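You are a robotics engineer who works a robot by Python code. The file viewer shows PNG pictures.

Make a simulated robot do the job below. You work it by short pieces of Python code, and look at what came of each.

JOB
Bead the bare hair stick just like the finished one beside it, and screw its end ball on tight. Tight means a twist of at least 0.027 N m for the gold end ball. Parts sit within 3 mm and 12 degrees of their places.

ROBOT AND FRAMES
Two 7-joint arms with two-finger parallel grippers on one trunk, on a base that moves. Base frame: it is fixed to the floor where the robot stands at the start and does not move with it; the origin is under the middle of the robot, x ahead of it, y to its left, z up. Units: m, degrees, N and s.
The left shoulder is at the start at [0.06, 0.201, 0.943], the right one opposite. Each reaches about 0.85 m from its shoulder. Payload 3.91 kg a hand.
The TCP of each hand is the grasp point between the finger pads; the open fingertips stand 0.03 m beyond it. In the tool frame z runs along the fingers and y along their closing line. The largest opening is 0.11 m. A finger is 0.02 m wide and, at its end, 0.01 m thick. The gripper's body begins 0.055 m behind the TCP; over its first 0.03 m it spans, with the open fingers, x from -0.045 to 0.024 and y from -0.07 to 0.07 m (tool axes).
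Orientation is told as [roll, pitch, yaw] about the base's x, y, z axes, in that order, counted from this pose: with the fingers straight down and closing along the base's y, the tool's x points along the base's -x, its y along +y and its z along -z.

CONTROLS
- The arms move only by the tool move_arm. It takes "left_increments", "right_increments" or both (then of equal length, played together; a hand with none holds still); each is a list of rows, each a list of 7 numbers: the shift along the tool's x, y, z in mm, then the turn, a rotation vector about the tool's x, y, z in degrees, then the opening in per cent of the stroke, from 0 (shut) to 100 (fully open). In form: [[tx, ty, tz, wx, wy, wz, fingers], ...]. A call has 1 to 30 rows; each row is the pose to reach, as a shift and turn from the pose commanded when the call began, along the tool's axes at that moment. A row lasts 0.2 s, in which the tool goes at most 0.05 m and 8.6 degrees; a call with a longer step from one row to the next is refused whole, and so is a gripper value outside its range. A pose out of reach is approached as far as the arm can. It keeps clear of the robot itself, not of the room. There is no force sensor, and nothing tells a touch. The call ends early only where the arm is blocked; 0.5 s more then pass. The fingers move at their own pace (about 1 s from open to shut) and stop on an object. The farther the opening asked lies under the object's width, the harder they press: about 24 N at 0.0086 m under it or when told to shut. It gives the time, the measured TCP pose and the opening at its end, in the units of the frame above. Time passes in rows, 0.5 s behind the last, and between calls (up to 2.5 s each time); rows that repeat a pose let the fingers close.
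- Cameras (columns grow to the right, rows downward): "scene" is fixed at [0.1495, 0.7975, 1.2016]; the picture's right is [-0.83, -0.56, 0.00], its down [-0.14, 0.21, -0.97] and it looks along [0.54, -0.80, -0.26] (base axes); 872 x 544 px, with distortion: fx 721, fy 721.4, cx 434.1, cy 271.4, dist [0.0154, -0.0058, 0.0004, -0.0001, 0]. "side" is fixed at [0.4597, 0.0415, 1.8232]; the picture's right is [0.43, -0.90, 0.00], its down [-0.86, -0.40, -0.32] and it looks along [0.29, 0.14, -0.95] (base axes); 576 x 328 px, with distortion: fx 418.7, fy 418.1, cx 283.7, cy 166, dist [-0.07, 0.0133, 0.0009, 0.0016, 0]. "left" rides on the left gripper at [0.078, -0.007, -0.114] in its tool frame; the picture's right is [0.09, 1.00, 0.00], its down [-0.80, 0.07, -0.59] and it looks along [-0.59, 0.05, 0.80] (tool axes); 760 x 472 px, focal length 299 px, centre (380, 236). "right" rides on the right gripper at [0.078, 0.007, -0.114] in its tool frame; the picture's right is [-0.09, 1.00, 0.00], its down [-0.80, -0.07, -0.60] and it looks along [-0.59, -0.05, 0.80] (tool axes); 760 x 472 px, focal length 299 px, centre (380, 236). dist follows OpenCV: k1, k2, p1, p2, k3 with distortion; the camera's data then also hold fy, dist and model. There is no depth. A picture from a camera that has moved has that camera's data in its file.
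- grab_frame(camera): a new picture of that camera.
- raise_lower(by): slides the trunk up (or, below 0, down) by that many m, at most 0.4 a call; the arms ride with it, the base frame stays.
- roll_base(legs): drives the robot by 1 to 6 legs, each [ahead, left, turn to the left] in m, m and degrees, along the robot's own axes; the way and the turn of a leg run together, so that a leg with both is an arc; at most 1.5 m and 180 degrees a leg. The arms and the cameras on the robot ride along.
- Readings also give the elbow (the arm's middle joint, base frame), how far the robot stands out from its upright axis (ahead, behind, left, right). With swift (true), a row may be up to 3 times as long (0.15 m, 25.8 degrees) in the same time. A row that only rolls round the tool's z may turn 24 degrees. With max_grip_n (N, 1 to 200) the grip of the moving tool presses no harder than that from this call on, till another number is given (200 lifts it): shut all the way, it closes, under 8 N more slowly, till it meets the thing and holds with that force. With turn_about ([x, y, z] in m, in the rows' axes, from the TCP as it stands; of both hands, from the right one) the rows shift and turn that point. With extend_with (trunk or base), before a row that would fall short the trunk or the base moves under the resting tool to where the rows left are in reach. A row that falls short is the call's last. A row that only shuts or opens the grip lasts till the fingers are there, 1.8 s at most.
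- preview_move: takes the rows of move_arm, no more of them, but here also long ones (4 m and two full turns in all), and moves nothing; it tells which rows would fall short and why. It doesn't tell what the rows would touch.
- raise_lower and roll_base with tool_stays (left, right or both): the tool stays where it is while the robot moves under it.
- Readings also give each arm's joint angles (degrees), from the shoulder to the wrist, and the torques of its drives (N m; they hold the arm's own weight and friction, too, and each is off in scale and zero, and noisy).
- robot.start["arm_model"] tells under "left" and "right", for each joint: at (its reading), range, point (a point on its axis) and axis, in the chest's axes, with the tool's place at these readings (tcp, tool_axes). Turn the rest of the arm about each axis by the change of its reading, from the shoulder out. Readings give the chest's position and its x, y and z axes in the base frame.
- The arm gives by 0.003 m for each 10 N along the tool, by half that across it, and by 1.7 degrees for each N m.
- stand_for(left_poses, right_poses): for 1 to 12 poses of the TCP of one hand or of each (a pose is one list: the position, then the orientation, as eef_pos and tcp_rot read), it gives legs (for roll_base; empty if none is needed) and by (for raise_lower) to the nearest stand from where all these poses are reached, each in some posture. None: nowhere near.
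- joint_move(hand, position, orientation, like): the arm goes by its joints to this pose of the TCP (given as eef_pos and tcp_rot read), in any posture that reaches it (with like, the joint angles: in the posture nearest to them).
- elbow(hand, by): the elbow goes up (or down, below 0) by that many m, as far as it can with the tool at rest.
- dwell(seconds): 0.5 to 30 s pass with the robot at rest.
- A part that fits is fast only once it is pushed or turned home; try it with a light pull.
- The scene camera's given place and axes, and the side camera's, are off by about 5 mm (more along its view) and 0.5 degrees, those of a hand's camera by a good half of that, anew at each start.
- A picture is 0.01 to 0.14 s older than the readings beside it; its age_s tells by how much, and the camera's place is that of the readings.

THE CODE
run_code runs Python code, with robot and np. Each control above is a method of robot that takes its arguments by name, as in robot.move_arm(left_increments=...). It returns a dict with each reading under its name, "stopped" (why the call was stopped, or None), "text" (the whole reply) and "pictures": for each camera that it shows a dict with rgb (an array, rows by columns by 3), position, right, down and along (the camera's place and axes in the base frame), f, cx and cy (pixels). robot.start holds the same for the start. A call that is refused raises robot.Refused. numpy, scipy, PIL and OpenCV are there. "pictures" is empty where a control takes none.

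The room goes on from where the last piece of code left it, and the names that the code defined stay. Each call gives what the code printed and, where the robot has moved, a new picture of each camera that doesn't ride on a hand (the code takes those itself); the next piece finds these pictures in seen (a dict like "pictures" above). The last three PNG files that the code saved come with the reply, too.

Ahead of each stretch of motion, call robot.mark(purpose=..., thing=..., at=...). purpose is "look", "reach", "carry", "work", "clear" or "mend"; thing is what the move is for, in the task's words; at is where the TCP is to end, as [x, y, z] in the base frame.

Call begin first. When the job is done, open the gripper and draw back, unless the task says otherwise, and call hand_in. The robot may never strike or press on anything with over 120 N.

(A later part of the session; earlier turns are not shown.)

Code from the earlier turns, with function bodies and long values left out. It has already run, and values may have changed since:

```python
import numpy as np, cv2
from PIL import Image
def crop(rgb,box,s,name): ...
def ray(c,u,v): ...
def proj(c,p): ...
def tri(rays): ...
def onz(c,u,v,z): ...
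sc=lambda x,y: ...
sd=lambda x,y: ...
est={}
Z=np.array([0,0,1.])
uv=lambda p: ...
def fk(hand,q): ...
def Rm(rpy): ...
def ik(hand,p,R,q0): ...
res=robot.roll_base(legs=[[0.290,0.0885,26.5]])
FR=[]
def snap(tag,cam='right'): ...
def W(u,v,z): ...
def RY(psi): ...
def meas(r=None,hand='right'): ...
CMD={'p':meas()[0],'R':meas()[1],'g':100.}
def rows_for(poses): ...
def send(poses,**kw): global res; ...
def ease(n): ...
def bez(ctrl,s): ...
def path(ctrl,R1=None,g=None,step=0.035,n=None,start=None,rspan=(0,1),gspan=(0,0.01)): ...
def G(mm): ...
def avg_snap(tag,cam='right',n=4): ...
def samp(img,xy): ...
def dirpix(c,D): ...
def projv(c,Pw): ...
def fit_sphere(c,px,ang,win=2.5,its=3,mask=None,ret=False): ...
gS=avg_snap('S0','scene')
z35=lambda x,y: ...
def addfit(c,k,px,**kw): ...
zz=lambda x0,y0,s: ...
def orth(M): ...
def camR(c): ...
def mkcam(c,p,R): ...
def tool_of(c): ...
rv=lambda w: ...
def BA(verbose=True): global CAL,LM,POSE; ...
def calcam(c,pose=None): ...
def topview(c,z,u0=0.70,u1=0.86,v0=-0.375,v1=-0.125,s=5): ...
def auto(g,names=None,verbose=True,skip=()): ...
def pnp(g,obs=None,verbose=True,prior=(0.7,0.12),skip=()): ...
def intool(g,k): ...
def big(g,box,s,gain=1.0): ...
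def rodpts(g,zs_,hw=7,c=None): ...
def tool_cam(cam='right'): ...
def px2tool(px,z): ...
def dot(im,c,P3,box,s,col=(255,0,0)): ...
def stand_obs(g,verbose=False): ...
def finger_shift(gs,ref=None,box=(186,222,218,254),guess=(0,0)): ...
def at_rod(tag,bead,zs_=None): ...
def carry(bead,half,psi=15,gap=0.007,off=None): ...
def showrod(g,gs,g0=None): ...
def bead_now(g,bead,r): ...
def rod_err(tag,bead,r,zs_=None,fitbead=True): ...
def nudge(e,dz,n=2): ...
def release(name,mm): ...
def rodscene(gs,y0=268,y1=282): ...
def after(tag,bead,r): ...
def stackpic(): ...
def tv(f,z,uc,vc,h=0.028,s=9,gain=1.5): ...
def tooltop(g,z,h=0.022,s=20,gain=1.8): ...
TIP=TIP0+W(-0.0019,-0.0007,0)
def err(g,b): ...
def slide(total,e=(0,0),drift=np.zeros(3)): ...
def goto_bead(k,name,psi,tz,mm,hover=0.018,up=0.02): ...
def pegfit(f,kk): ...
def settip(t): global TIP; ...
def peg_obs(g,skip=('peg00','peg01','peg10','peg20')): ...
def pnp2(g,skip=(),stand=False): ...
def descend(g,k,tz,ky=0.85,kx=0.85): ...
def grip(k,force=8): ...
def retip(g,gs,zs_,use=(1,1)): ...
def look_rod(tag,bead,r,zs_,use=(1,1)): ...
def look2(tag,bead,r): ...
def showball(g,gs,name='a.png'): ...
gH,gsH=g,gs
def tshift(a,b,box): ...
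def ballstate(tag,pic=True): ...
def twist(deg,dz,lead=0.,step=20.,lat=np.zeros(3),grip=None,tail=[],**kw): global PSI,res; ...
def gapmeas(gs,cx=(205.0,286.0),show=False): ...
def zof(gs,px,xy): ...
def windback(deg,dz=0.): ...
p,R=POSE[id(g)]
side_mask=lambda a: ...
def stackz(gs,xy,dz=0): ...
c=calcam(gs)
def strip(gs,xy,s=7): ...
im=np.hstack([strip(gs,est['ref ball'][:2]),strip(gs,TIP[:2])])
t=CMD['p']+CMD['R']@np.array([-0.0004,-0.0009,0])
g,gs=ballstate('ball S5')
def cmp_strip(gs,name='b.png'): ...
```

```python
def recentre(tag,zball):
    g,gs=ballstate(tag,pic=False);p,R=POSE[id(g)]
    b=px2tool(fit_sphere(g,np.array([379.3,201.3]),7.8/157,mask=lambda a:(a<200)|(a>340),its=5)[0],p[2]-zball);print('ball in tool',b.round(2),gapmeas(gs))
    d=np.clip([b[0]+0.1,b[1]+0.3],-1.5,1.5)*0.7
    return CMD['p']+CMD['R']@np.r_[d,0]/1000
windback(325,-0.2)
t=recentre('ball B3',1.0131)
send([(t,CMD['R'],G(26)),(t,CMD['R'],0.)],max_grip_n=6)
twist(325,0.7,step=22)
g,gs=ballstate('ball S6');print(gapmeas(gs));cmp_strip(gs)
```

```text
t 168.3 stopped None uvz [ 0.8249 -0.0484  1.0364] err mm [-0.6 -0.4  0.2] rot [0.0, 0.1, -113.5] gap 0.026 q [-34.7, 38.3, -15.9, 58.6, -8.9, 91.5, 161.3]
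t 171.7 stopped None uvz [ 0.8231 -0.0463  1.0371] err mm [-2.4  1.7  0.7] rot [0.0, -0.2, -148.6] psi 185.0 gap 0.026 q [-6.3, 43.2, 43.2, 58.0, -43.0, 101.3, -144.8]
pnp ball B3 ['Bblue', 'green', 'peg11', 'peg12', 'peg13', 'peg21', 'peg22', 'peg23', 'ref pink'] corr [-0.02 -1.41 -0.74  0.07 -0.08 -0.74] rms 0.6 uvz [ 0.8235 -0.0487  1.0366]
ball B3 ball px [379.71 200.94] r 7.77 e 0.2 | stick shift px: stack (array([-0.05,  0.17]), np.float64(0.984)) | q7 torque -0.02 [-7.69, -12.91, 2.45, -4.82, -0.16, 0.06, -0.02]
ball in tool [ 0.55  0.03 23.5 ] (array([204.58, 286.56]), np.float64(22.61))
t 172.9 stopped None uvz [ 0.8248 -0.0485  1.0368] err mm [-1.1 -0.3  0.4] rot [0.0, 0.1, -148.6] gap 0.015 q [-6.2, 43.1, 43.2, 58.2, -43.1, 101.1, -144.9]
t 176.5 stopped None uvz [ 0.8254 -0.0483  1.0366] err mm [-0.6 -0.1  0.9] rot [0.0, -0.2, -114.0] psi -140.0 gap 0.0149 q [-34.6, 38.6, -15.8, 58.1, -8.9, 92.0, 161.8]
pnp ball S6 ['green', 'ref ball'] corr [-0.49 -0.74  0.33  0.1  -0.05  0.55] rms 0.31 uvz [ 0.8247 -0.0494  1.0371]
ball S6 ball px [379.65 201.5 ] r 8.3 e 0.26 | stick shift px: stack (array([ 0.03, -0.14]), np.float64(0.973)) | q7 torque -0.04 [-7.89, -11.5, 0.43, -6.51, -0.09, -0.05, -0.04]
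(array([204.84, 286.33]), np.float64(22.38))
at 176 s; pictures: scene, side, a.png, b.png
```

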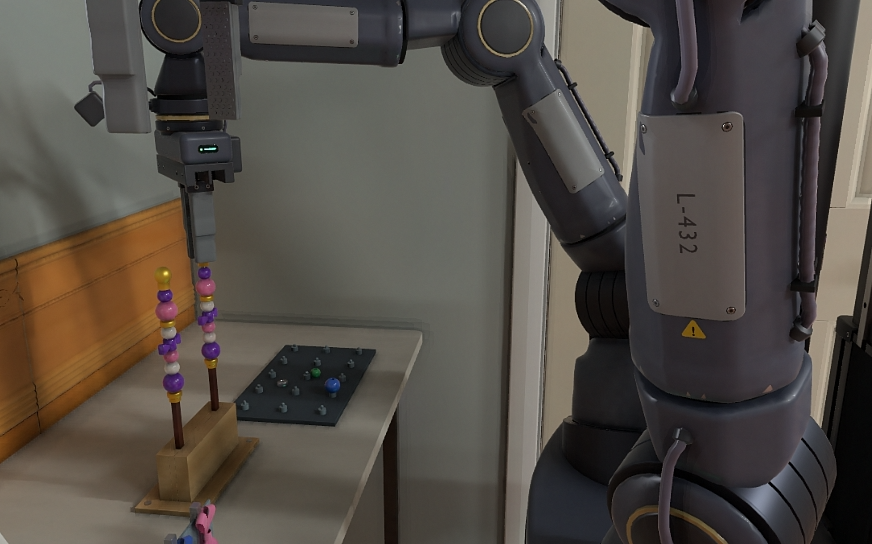

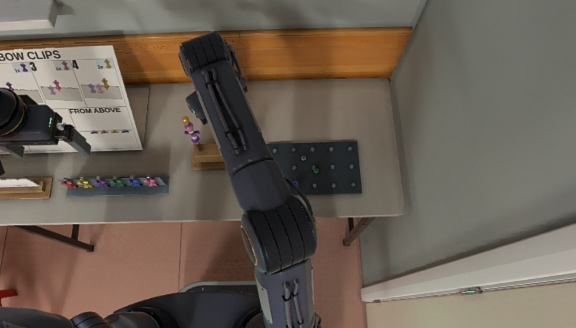

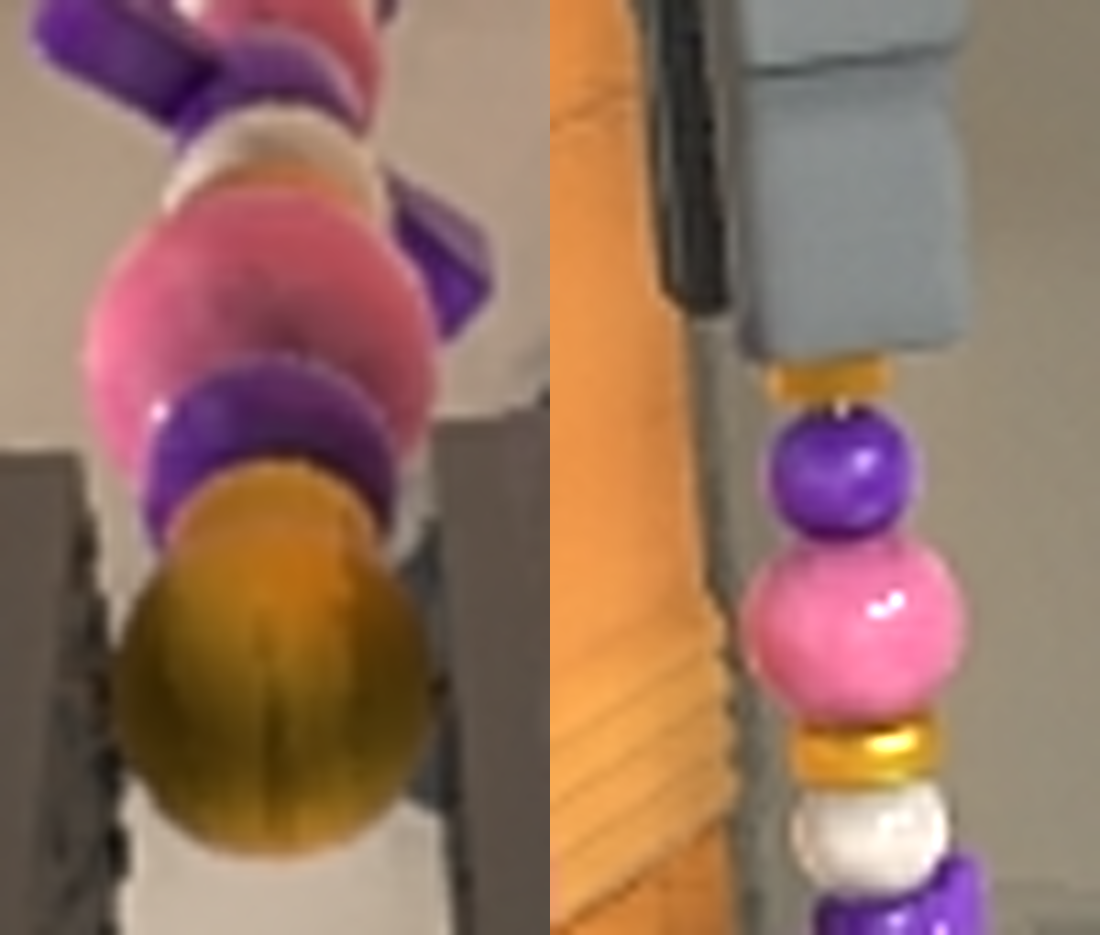

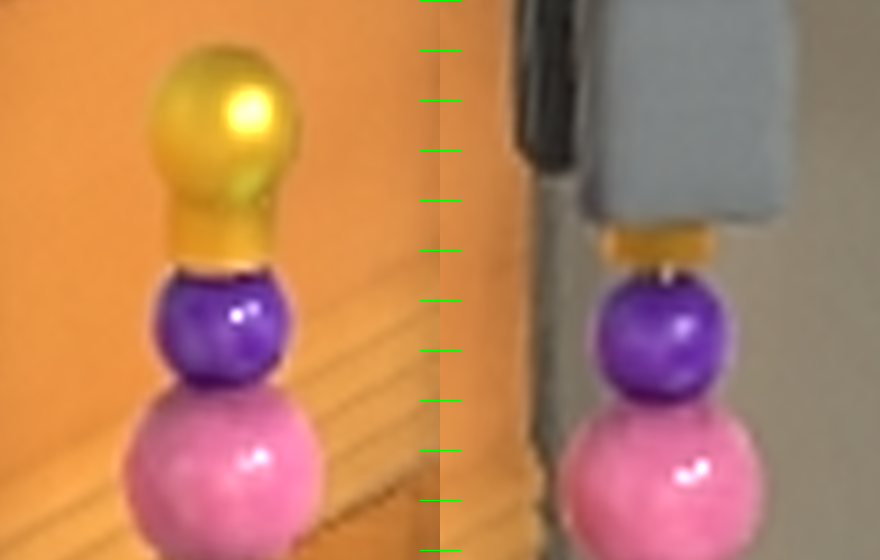

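```python
windback(325,-0.3)
t=recentre('ball B4',1.0125)
send([(t,CMD['R'],G(26)),(t,CMD['R'],0.)],max_grip_n=6)
twist(325,0.8,step=22)
g,gs=ballstate('ball S7');print(gapmeas(gs));cmp_strip(gs)
```

```text
t 177.6 stopped None uvz [ 0.8249 -0.0483  1.0366] err mm [-1.  -0.1  0.9] rot [0.1, 0.0, -113.7] gap 0.026 q [-34.7, 38.4, -15.7, 58.5, -9.0, 91.6, 161.6]
t 180.9 stopped None uvz [ 0.8256 -0.0486  1.037 ] err mm [-0.4 -0.5  1. ] rot [0.0, -0.4, -148.4] psi 185.0 gap 0.026 q [-5.9, 43.5, 43.9, 58.0, -43.5, 101.4, -144.9]
pnp ball B4 ['Bblue', 'green', 'peg00', 'peg10', 'peg11', 'peg13', 'peg21', 'peg23', 'ref pink'] corr [-1.22 -1.3  -0.13  0.04 -0.04 -0.79] rms 0.49 uvz [ 0.8245 -0.0497  1.0364]
ball B4 ball px [378.68 201.86] r 7.75 e 0.15 | stick shift px: stack (array([0.06, 0.08]), np.float64(0.987)) | q7 torque -0.03 [-7.67, -12.85, 2.48, -4.64, -0.15, 0.07, -0.03]
ball in tool [-0.17 -0.57 23.88] (array([204.76, 286.72]), np.float64(22.43))
t 182.2 stopped None uvz [ 0.825  -0.0471  1.0363] err mm [-0.9  0.9  0.3] rot [0.1, 0.0, -148.8] gap 0.0151 q [-5.9, 43.2, 43.8, 58.3, -43.5, 101.2, -144.4]
t 185.9 stopped None uvz [ 0.8244 -0.0476  1.0364] err mm [-1.5  0.4  1.2] rot [-0.4, -0.1, -113.7] psi -140.0 gap 0.0151 q [-35.1, 38.7, -16.7, 58.2, -8.0, 91.8, 161.1]
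pnp ball S7 ['green', 'peg11'] corr [ 2.51 -0.18  0.06 -0.01 -0.07  0.11] rms 0.9 uvz [ 0.8271 -0.0489  1.0366]
ball S7 ball px [378.83 200.83] r 8.02 e 0.25 | stick shift px: stack (array([-0.32,  0.09]), np.float64(0.961)) | q7 torque 0.0 [-7.73, -11.43, 0.33, -6.62, -0.12, 0.01, 0.0]
(array([204.18, 286.6 ]), np.float64(21.96))
at 186 s; pictures: scene, side, a.png, b.png
```

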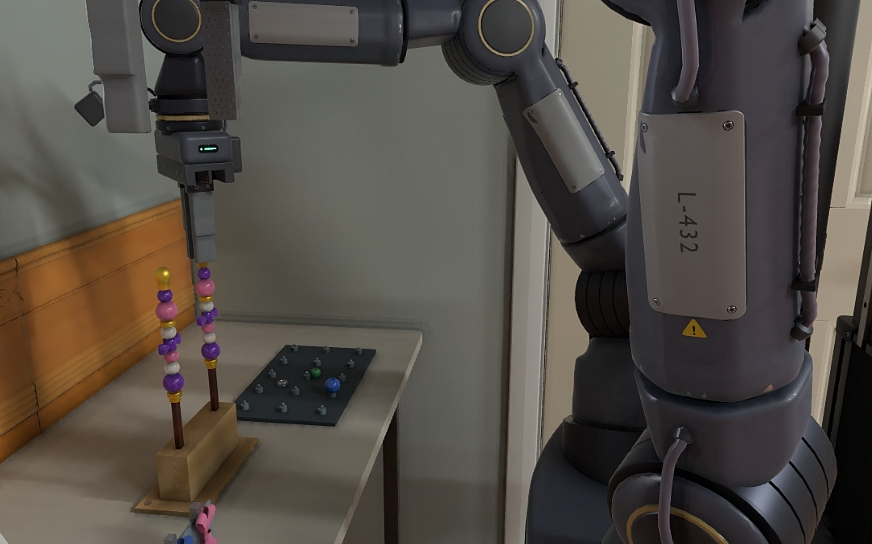

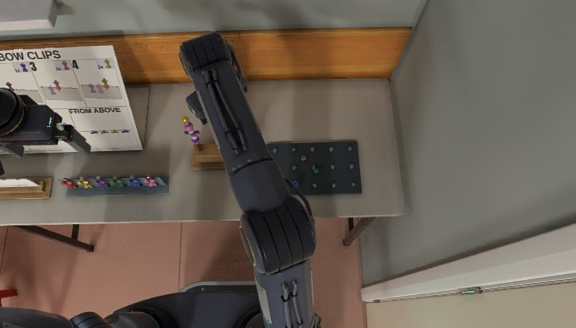

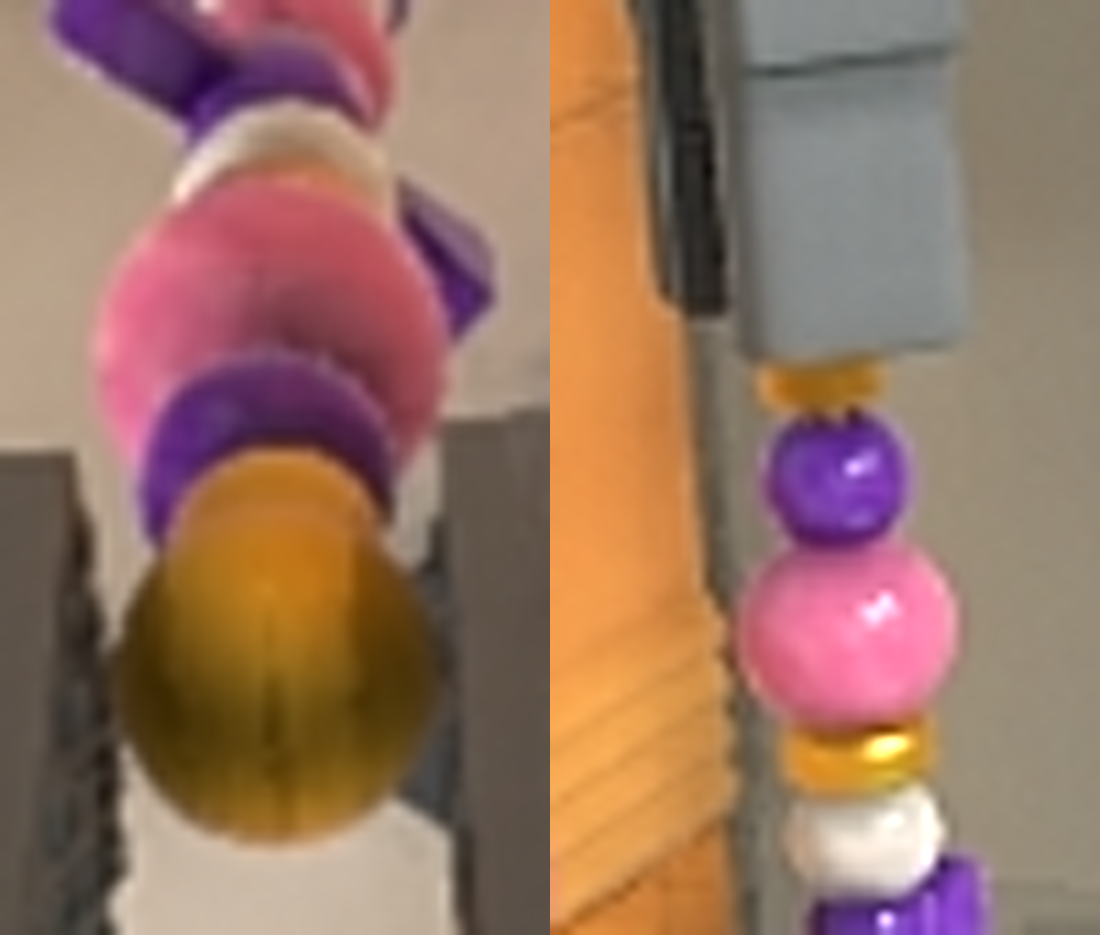

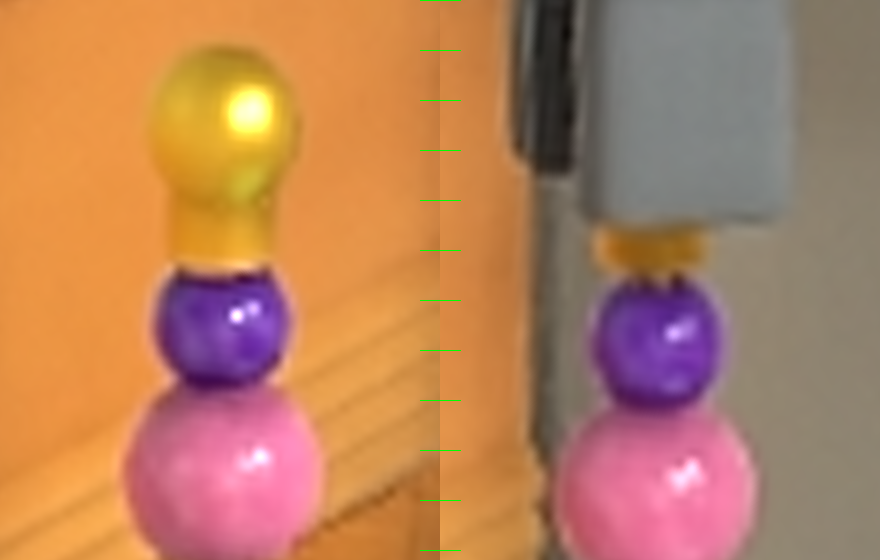

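```python
byt={f['tag']:f for f in FR}
Image.fromarray(np.hstack([big(byt[t],(350,85,410,175),9,1.5) for t in('ball S5','ball S6','ball S7')])).save('a.png')
Image.fromarray(np.hstack([big(byt[t],(198,352,228,416),14,2.5) for t in('ball S5s','ball S6s','ball S7s')])).save('b.png')
tq=[res['right_joint torques'][6]]
for i in range(4):
    r_=robot.dwell(seconds=0.5);tq.append(r_['right_joint torques'][6]);print(r_['clock'],r_['right_joint torques'],r_['right_joint angles'][6])
base=np.array([f['res']['right_joint torques'][6] for f in FR if f['cam']=='right' and f['tag']!='ball S7']);print(tq,np.mean(tq),'baseline',base.mean(),base.std())
```

```text
186.4 [-6.91, -11.81, 0.35, -6.43, -0.14, 0.0, -0.02] 161.0
186.9 [-7.25, -11.64, 0.41, -6.39, -0.13, -0.02, -0.01] 161.0
187.4 [-7.26, -11.56, 0.44, -6.19, -0.12, -0.02, 0.01] 161.0
187.9 [-7.18, -11.47, 0.42, -6.28, -0.13, -0.01, 0.02] 161.0
[0.0, -0.02, -0.01, 0.01, 0.02] 6.938893903907229e-19 baseline -0.028375 0.026145924634634745
at 188 s; pictures: scene, side, a.png, b.png
```

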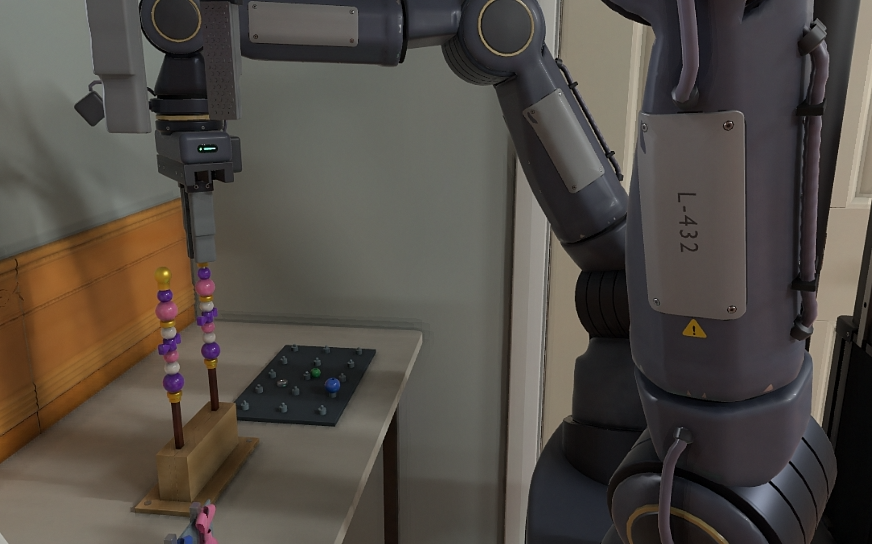

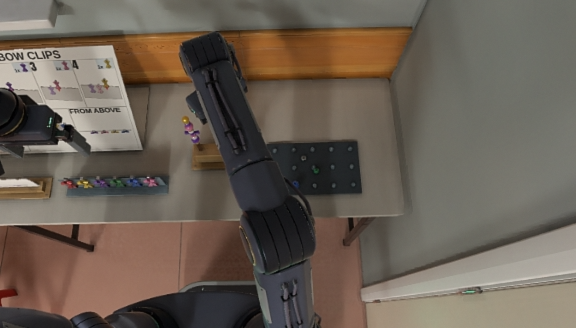

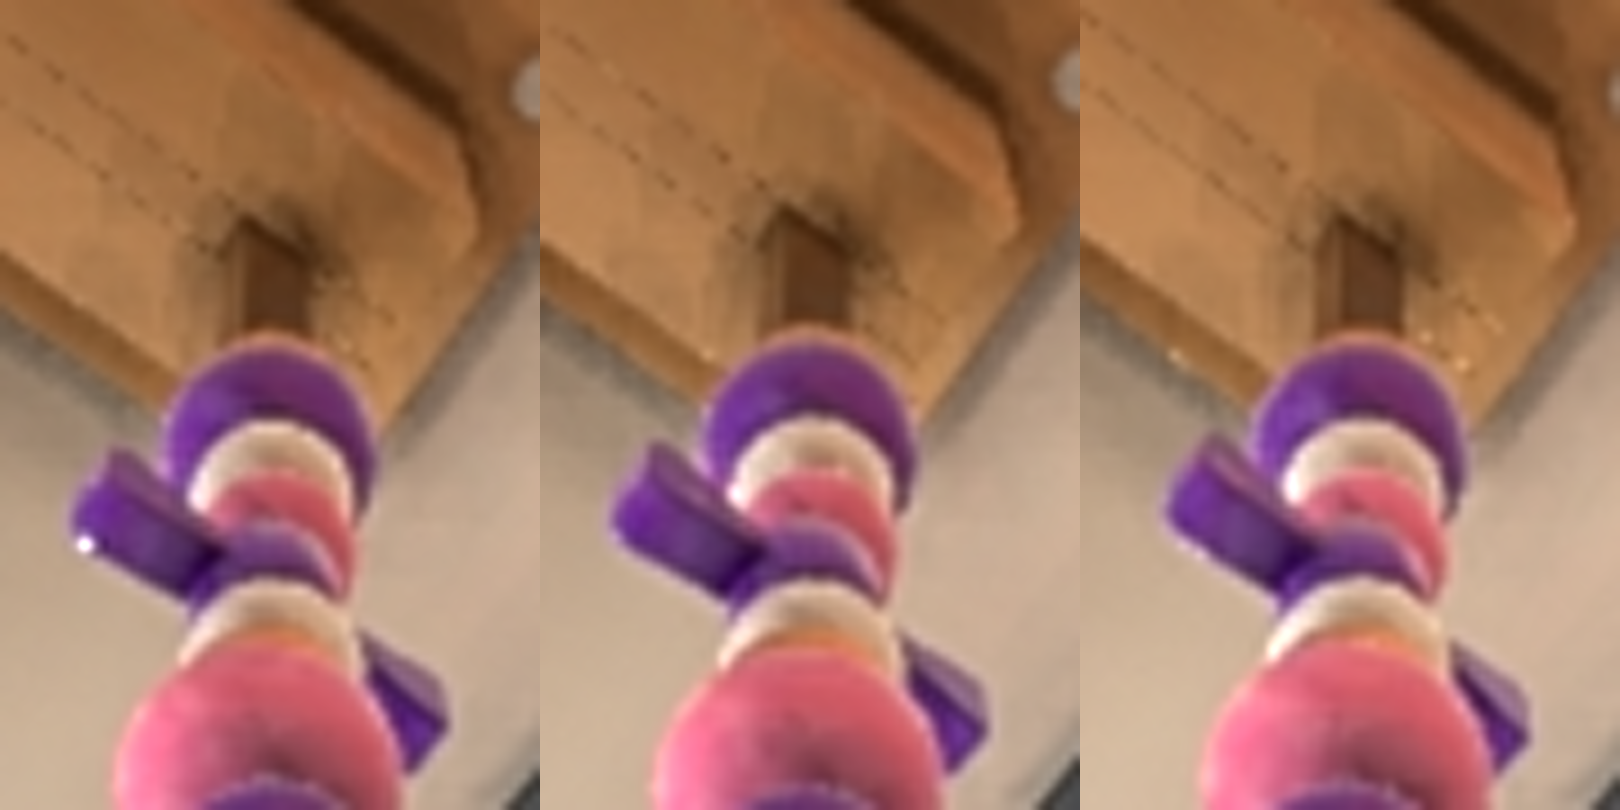

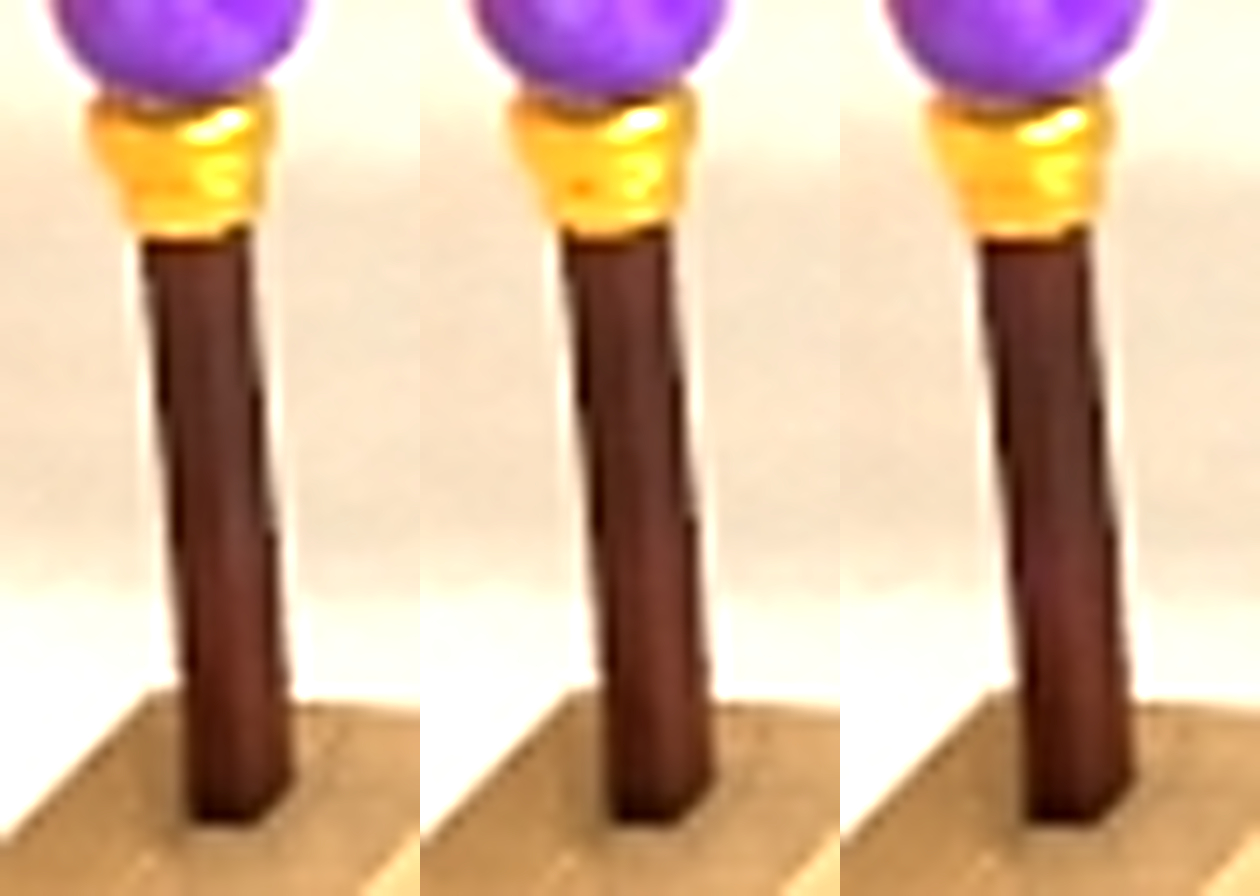

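```python
twist(11,0.0,step=6,max_grip_n=9)
tq=[res['right_joint torques'][6]]
for i in range(4):
    r_=robot.dwell(seconds=0.5);tq.append(r_['right_joint torques'][6])
print(tq,np.mean(tq))
g,gs=ballstate('ball S8');print(gapmeas(gs));cmp_strip(gs)
byt={f['tag']:f for f in FR}
Image.fromarray(np.hstack([tv(byt[t],0.9475,0.8240,-0.0497,gain=1.2) for t in('ball S5','ball S7','ball S8')])).save('c.png')
```

```text
t 189.0 stopped None uvz [ 0.8247 -0.0481  1.0364] err mm [-1.2 -0.1  1.2] rot [-0.1, 0.0, -124.5] psi -151.0 gap 0.015 q [-36.3, 38.9, -19.1, 58.3, -6.8, 91.5, 171.2]
[0.04, -0.02, 0.02, 0.0, 0.01] 0.01
pnp ball S8 ['green', 'peg21', 'peg22', 'ref ball', 'ref pink'] corr [-0.38 -1.13 -0.08 -0.01 -0.01  0.06] rms 1.15 uvz [ 0.8249 -0.0489  1.0363]
ball S8 ball px [379.29 200.59] r 8.45 e 0.25 | stick shift px: stack (array([-0.28,  0.  ]), np.float64(0.962)) | q7 torque 0.04 [-8.1, -11.27, 0.14, -6.66, -0.07, 0.02, 0.04]
(array([204.22, 286.26]), np.float64(21.92))
at 191 s; pictures: scene, side, a.png, b.png, c.png
```

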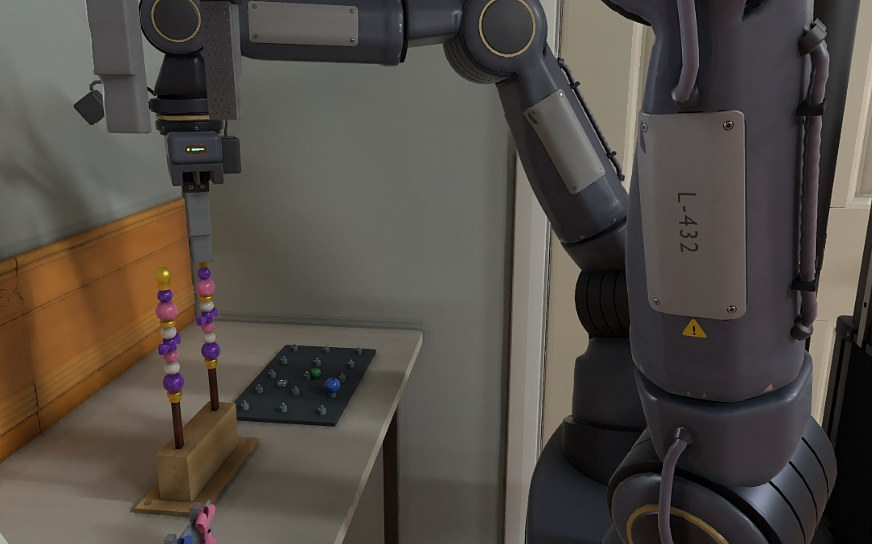

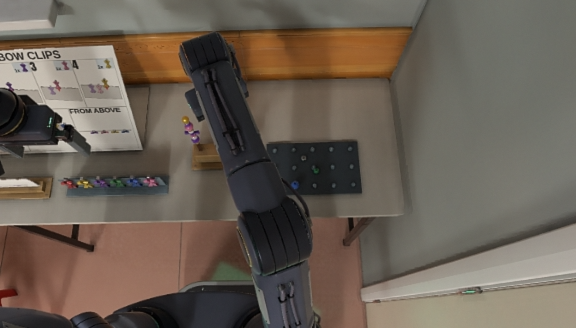

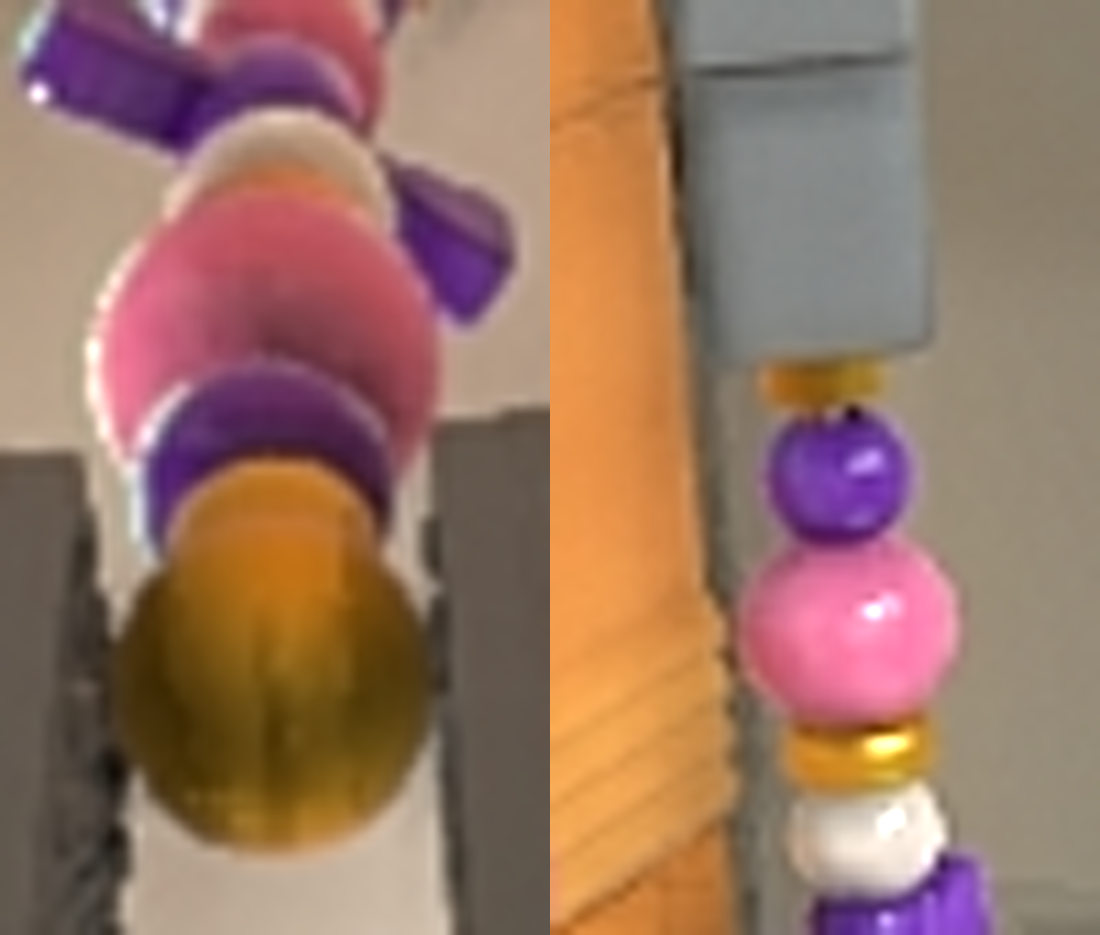

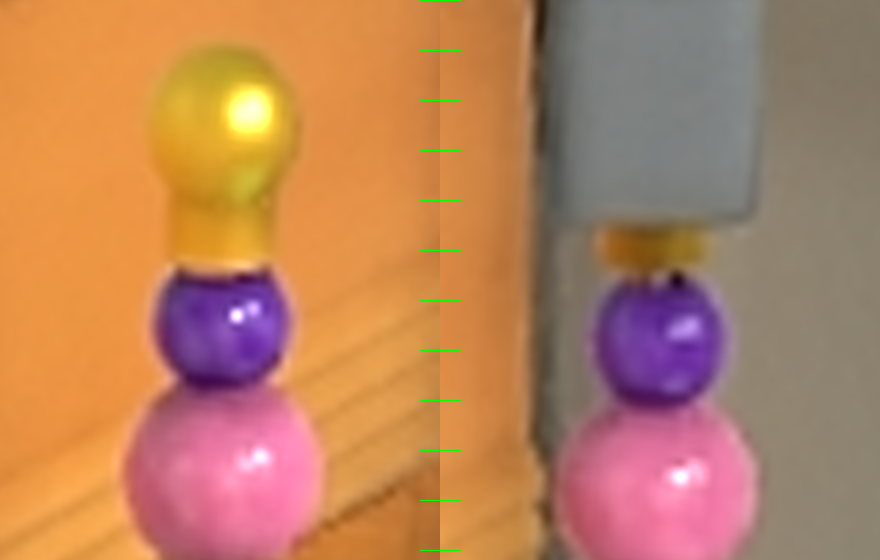

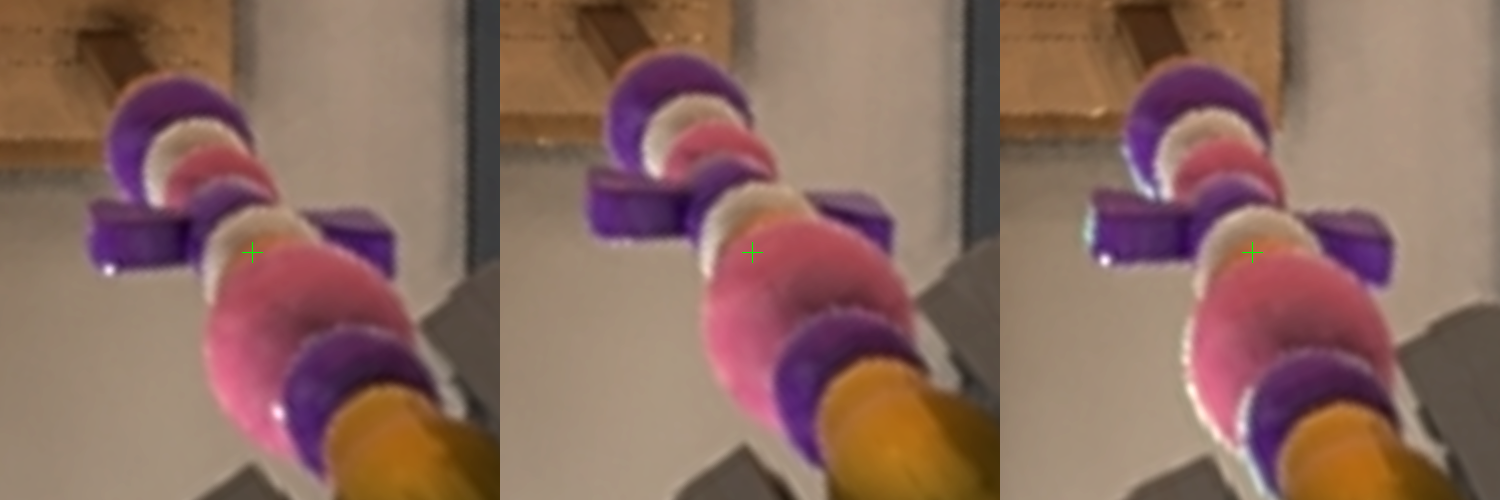

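```python
print([l for l in r_['text'].split('\n') if 'allow' in l or 'angles' in l])
print(robot.preview_move(right_increments=[[0,0,0,0,0,a,0] for a in(4,8,12,16,20,25)])['text'])
seen_=set();rows_=[]
for f in FR:
    if f['cam']=='right' and f['res']['clock'] not in seen_:
        seen_.add(f['res']['clock']);rows_.append((f['tag'],f['res']['right_joint angles'][6],f['res']['right_joint torques'][6]))
a=np.array([x[1:] for x in rows_[:-2]]);dq=np.r_[0,np.diff(a[:,0])]
print(len(a),a[:,1].mean(),a[:,1].std(),'after +',a[dq>5,1].mean(),(dq>5).sum(),'after -',a[dq<-5,1].mean(),(dq<-5).sum(),'still',a[np.abs(dq)<=5,1].mean())
```

```text
['left_joint angles: [-30.8, 11.6, -8.9, 60.0, -18.5, 115.0, 15.0]', 'right_joint angles: [-36.3, 38.9, -19.1, 58.3, -6.8, 91.5, 171.2]']
every row is in reach
78 -0.029102564102564097 0.02607611626717491 after + -0.033571428571428565 14 after - -0.019230769230769232 13 still -0.030392156862745098
at 191 s; pictures: scene, side
```

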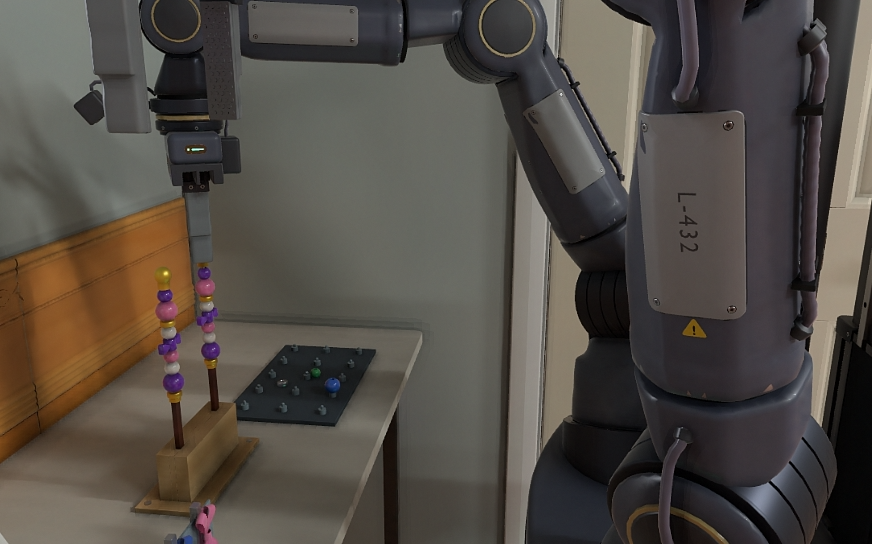

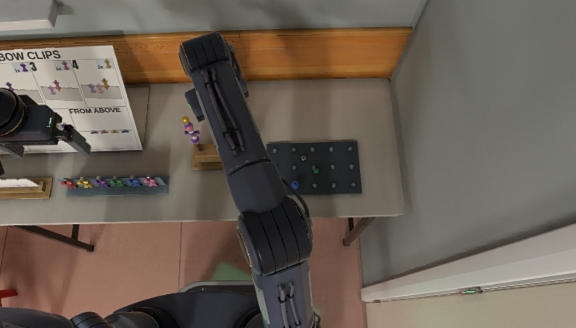

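```python
res=r_
windback(90,0.)
t=recentre('ball B5',1.0122)
send([(t,CMD['R'],G(26)),(t,CMD['R'],0.)],max_grip_n=9)
print('gripped, no twist',res['right_joint torques'][6])
twist(35,0.2,step=12)
tq=[res['right_joint torques'][6]]
for i in range(5):
    r_=robot.dwell(seconds=0.5);tq.append(r_['right_joint torques'][6])
print(tq,np.mean(tq))
g,gs=ballstate('ball S9');print(gapmeas(gs));cmp_strip(gs)
byt={f['tag']:f for f in FR}
Image.fromarray(np.hstack([tv(byt[t],0.9475,0.8240,-0.0497,gain=1.2) for t in('ball B5','ball S9')])).save('c.png')
```

```text
t 191.8 stopped None uvz [ 0.8264 -0.0479  1.0371] err mm [0.4 0.1 1.9] rot [-0.1, 0.0, -124.4] gap 0.0259 q [-36.2, 38.9, -19.1, 58.1, -6.8, 91.7, 171.1]
t 193.1 stopped None uvz [ 0.8241 -0.0473  1.0363] err mm [-1.8  0.7  1.1] rot [0.1, -0.2, -34.6] psi -61.0 gap 0.0259 q [-26.9, 37.8, -0.2, 58.3, -18.0, 93.0, 87.6]
pnp ball B5 ['Bblue', 'green'] corr [ 1.22 -0.11  0.25 -0.03 -0.07  0.03] rms 0.31 uvz [ 0.8255 -0.0483  1.0364]
ball B5 ball px [377.66 200.48] r 7.84 e 0.1 | stick shift px: stack (array([-0.04,  0.08]), np.float64(0.981)) | q7 torque -0.01 [-7.73, -11.31, 0.82, -6.1, -0.03, 0.1, -0.01]
ball in tool [ 0.54 -1.04 24.15] (array([204.58, 286.57]), np.float64(22.14))
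t 195.2 stopped None uvz [ 0.8242 -0.047   1.0359] err mm [-1.1  0.9  0.7] rot [0.0, -0.2, -34.5] gap 0.0149 q [-27.0, 37.7, -0.3, 58.5, -17.9, 92.9, 87.8]
gripped, no twist -0.07
t 196.4 stopped None uvz [ 0.824  -0.0472  1.0357] err mm [-1.3  0.7  0.7] rot [-0.1, -0.2, -69.8] psi -96.0 gap 0.015 q [-30.7, 37.8, -7.6, 58.5, -13.7, 92.4, 120.5]
[0.01, -0.02, 0.0, 0.02, 0.02, 0.01] 0.006666666666666667
pnp ball S9 ['green'] corr [ 1.1  -0.35  0.45 -0.06 -0.07  0.04] rms 0.31 uvz [ 0.8254 -0.0486  1.0363]
ball S9 ball px [379.31 202.69] r 7.77 e 0.16 | stick shift px: stack (array([-0.13, -0.14]), np.float64(0.966)) | q7 torque 0.01 [-7.75, -11.44, 0.6, -6.09, -0.01, 0.15, 0.01]
(array([204.75, 286.4 ]), np.float64(22.3))
at 199 s; pictures: scene, side, a.png, b.png, c.png
```

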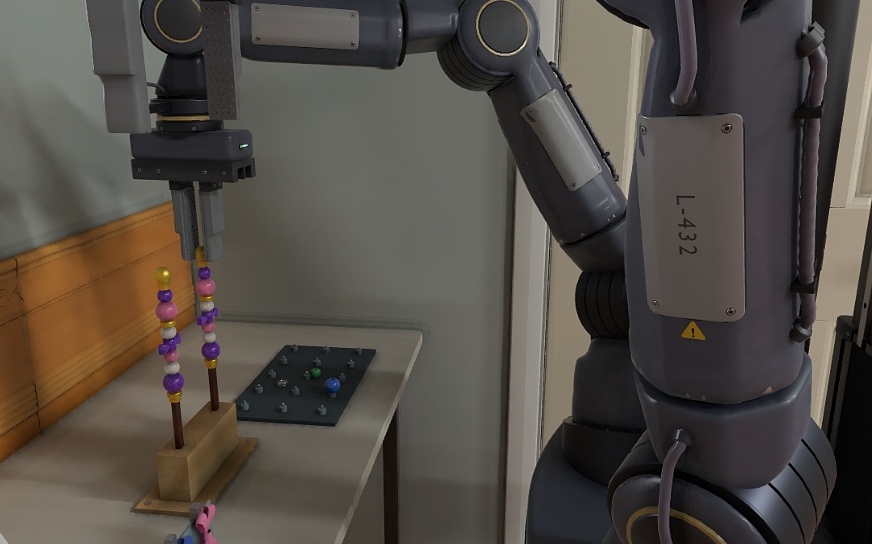

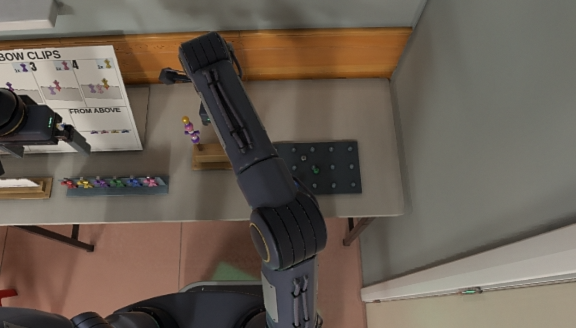

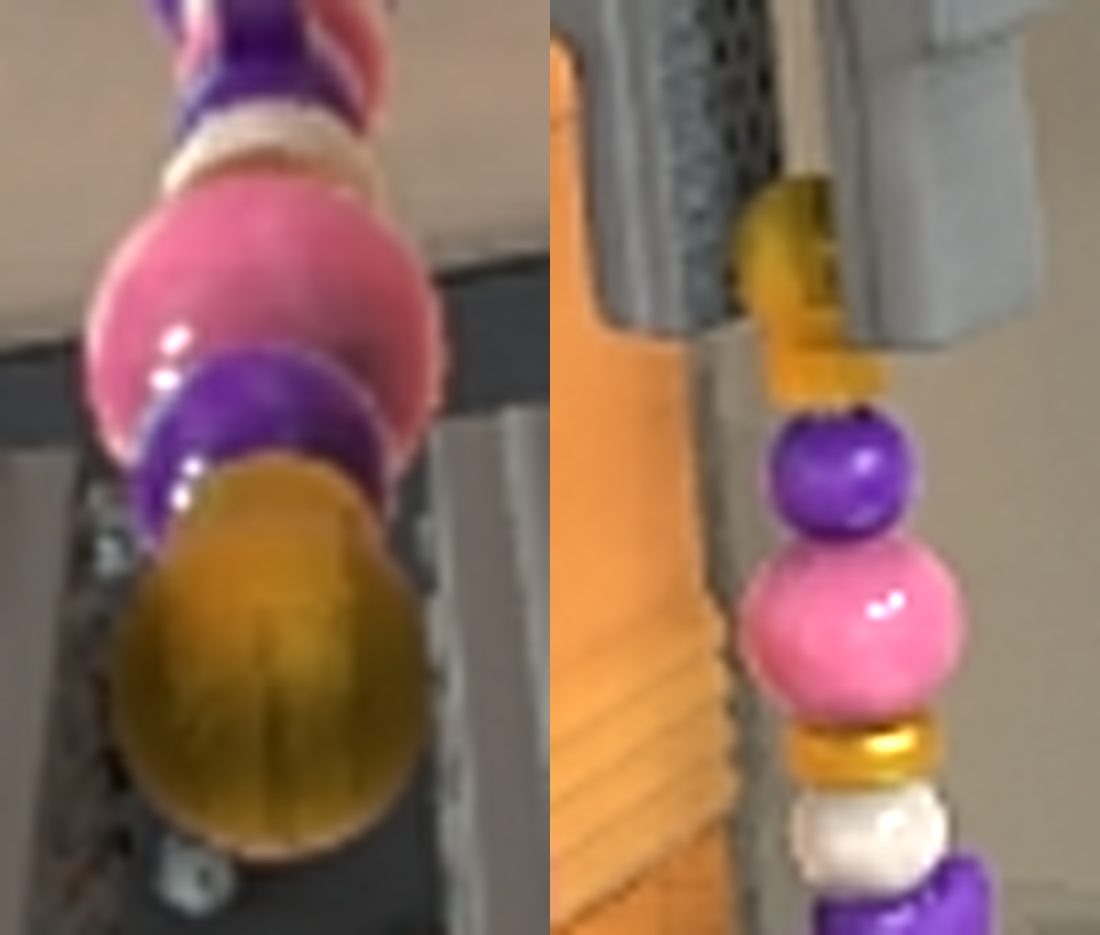

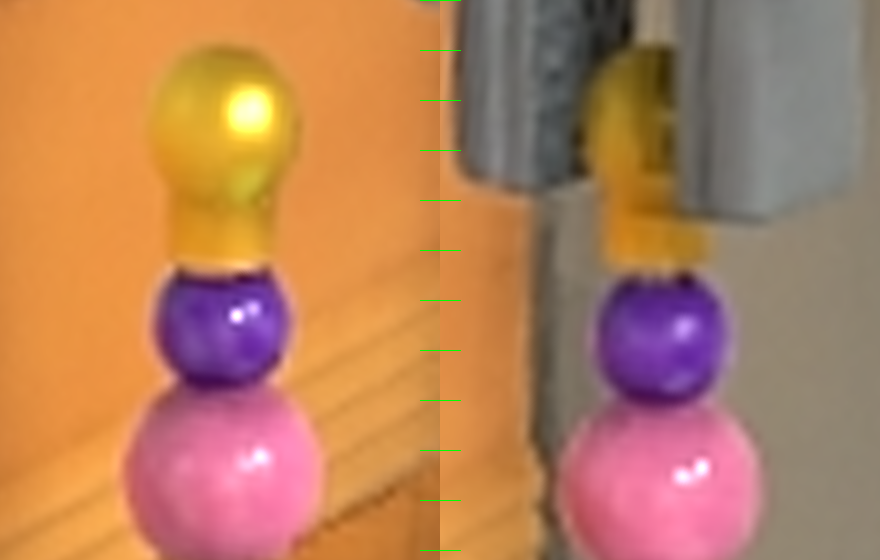

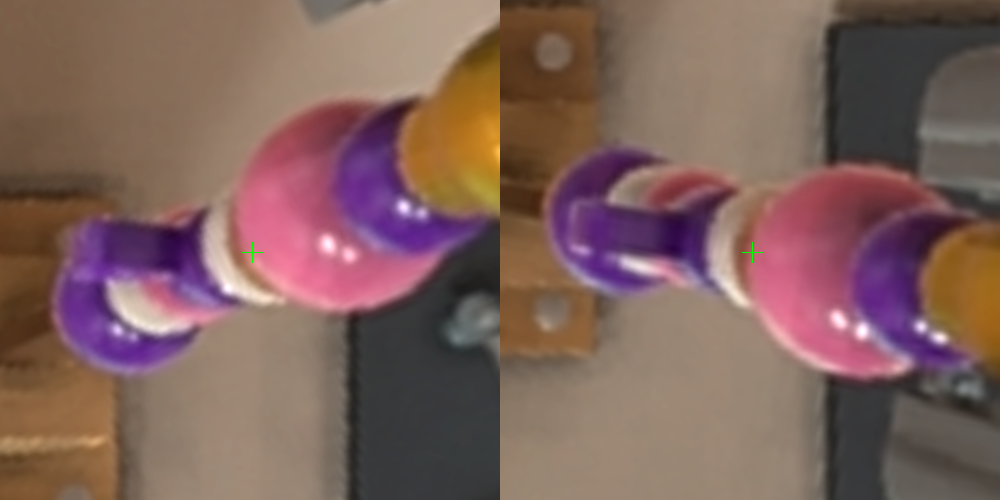

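```python
res=r_
twist(20,0.0,step=7,max_grip_n=14)
tq=[res['right_joint torques'][6]]
for i in range(5):
    r_=robot.dwell(seconds=0.5);tq.append(r_['right_joint torques'][6])
print(tq,np.mean(tq))
g,gs=ballstate('ball S10');print(gapmeas(gs));cmp_strip(gs)
Image.fromarray(np.hstack([tv(f,0.9475,0.8240,-0.0497,gain=1.2) for f in(byt['ball S9'],g)])).save('c.png')
```

```text
t 200.1 stopped None uvz [ 0.8242 -0.047   1.0356] err mm [-1.1  0.9  0.6] rot [0.1, 0.0, -89.4] psi -116.0 gap 0.0149 q [-32.7, 38.0, -11.7, 58.6, -11.2, 91.8, 138.8]
[0.05, 0.01, 0.0, 0.01, 0.01, 0.05] 0.021666666666666667
pnp ball S10 ['Bblue', 'ref ball'] corr [ 0.06 -1.32 -0.35  0.09 -0.04  0.06] rms 0.25 uvz [ 0.824  -0.0489  1.0355]
ball S10 ball px [379.44 202.12] r 8.0 e 0.23 | stick shift px: stack (array([-0.09,  0.14]), np.float64(0.964)) | q7 torque 0.05 [-7.4, -10.57, 0.4, -5.33, -0.08, -0.07, 0.05]
(array([204.63, 286.62]), np.float64(22.09))
at 203 s; pictures: scene, side, a.png, b.png, c.png
```

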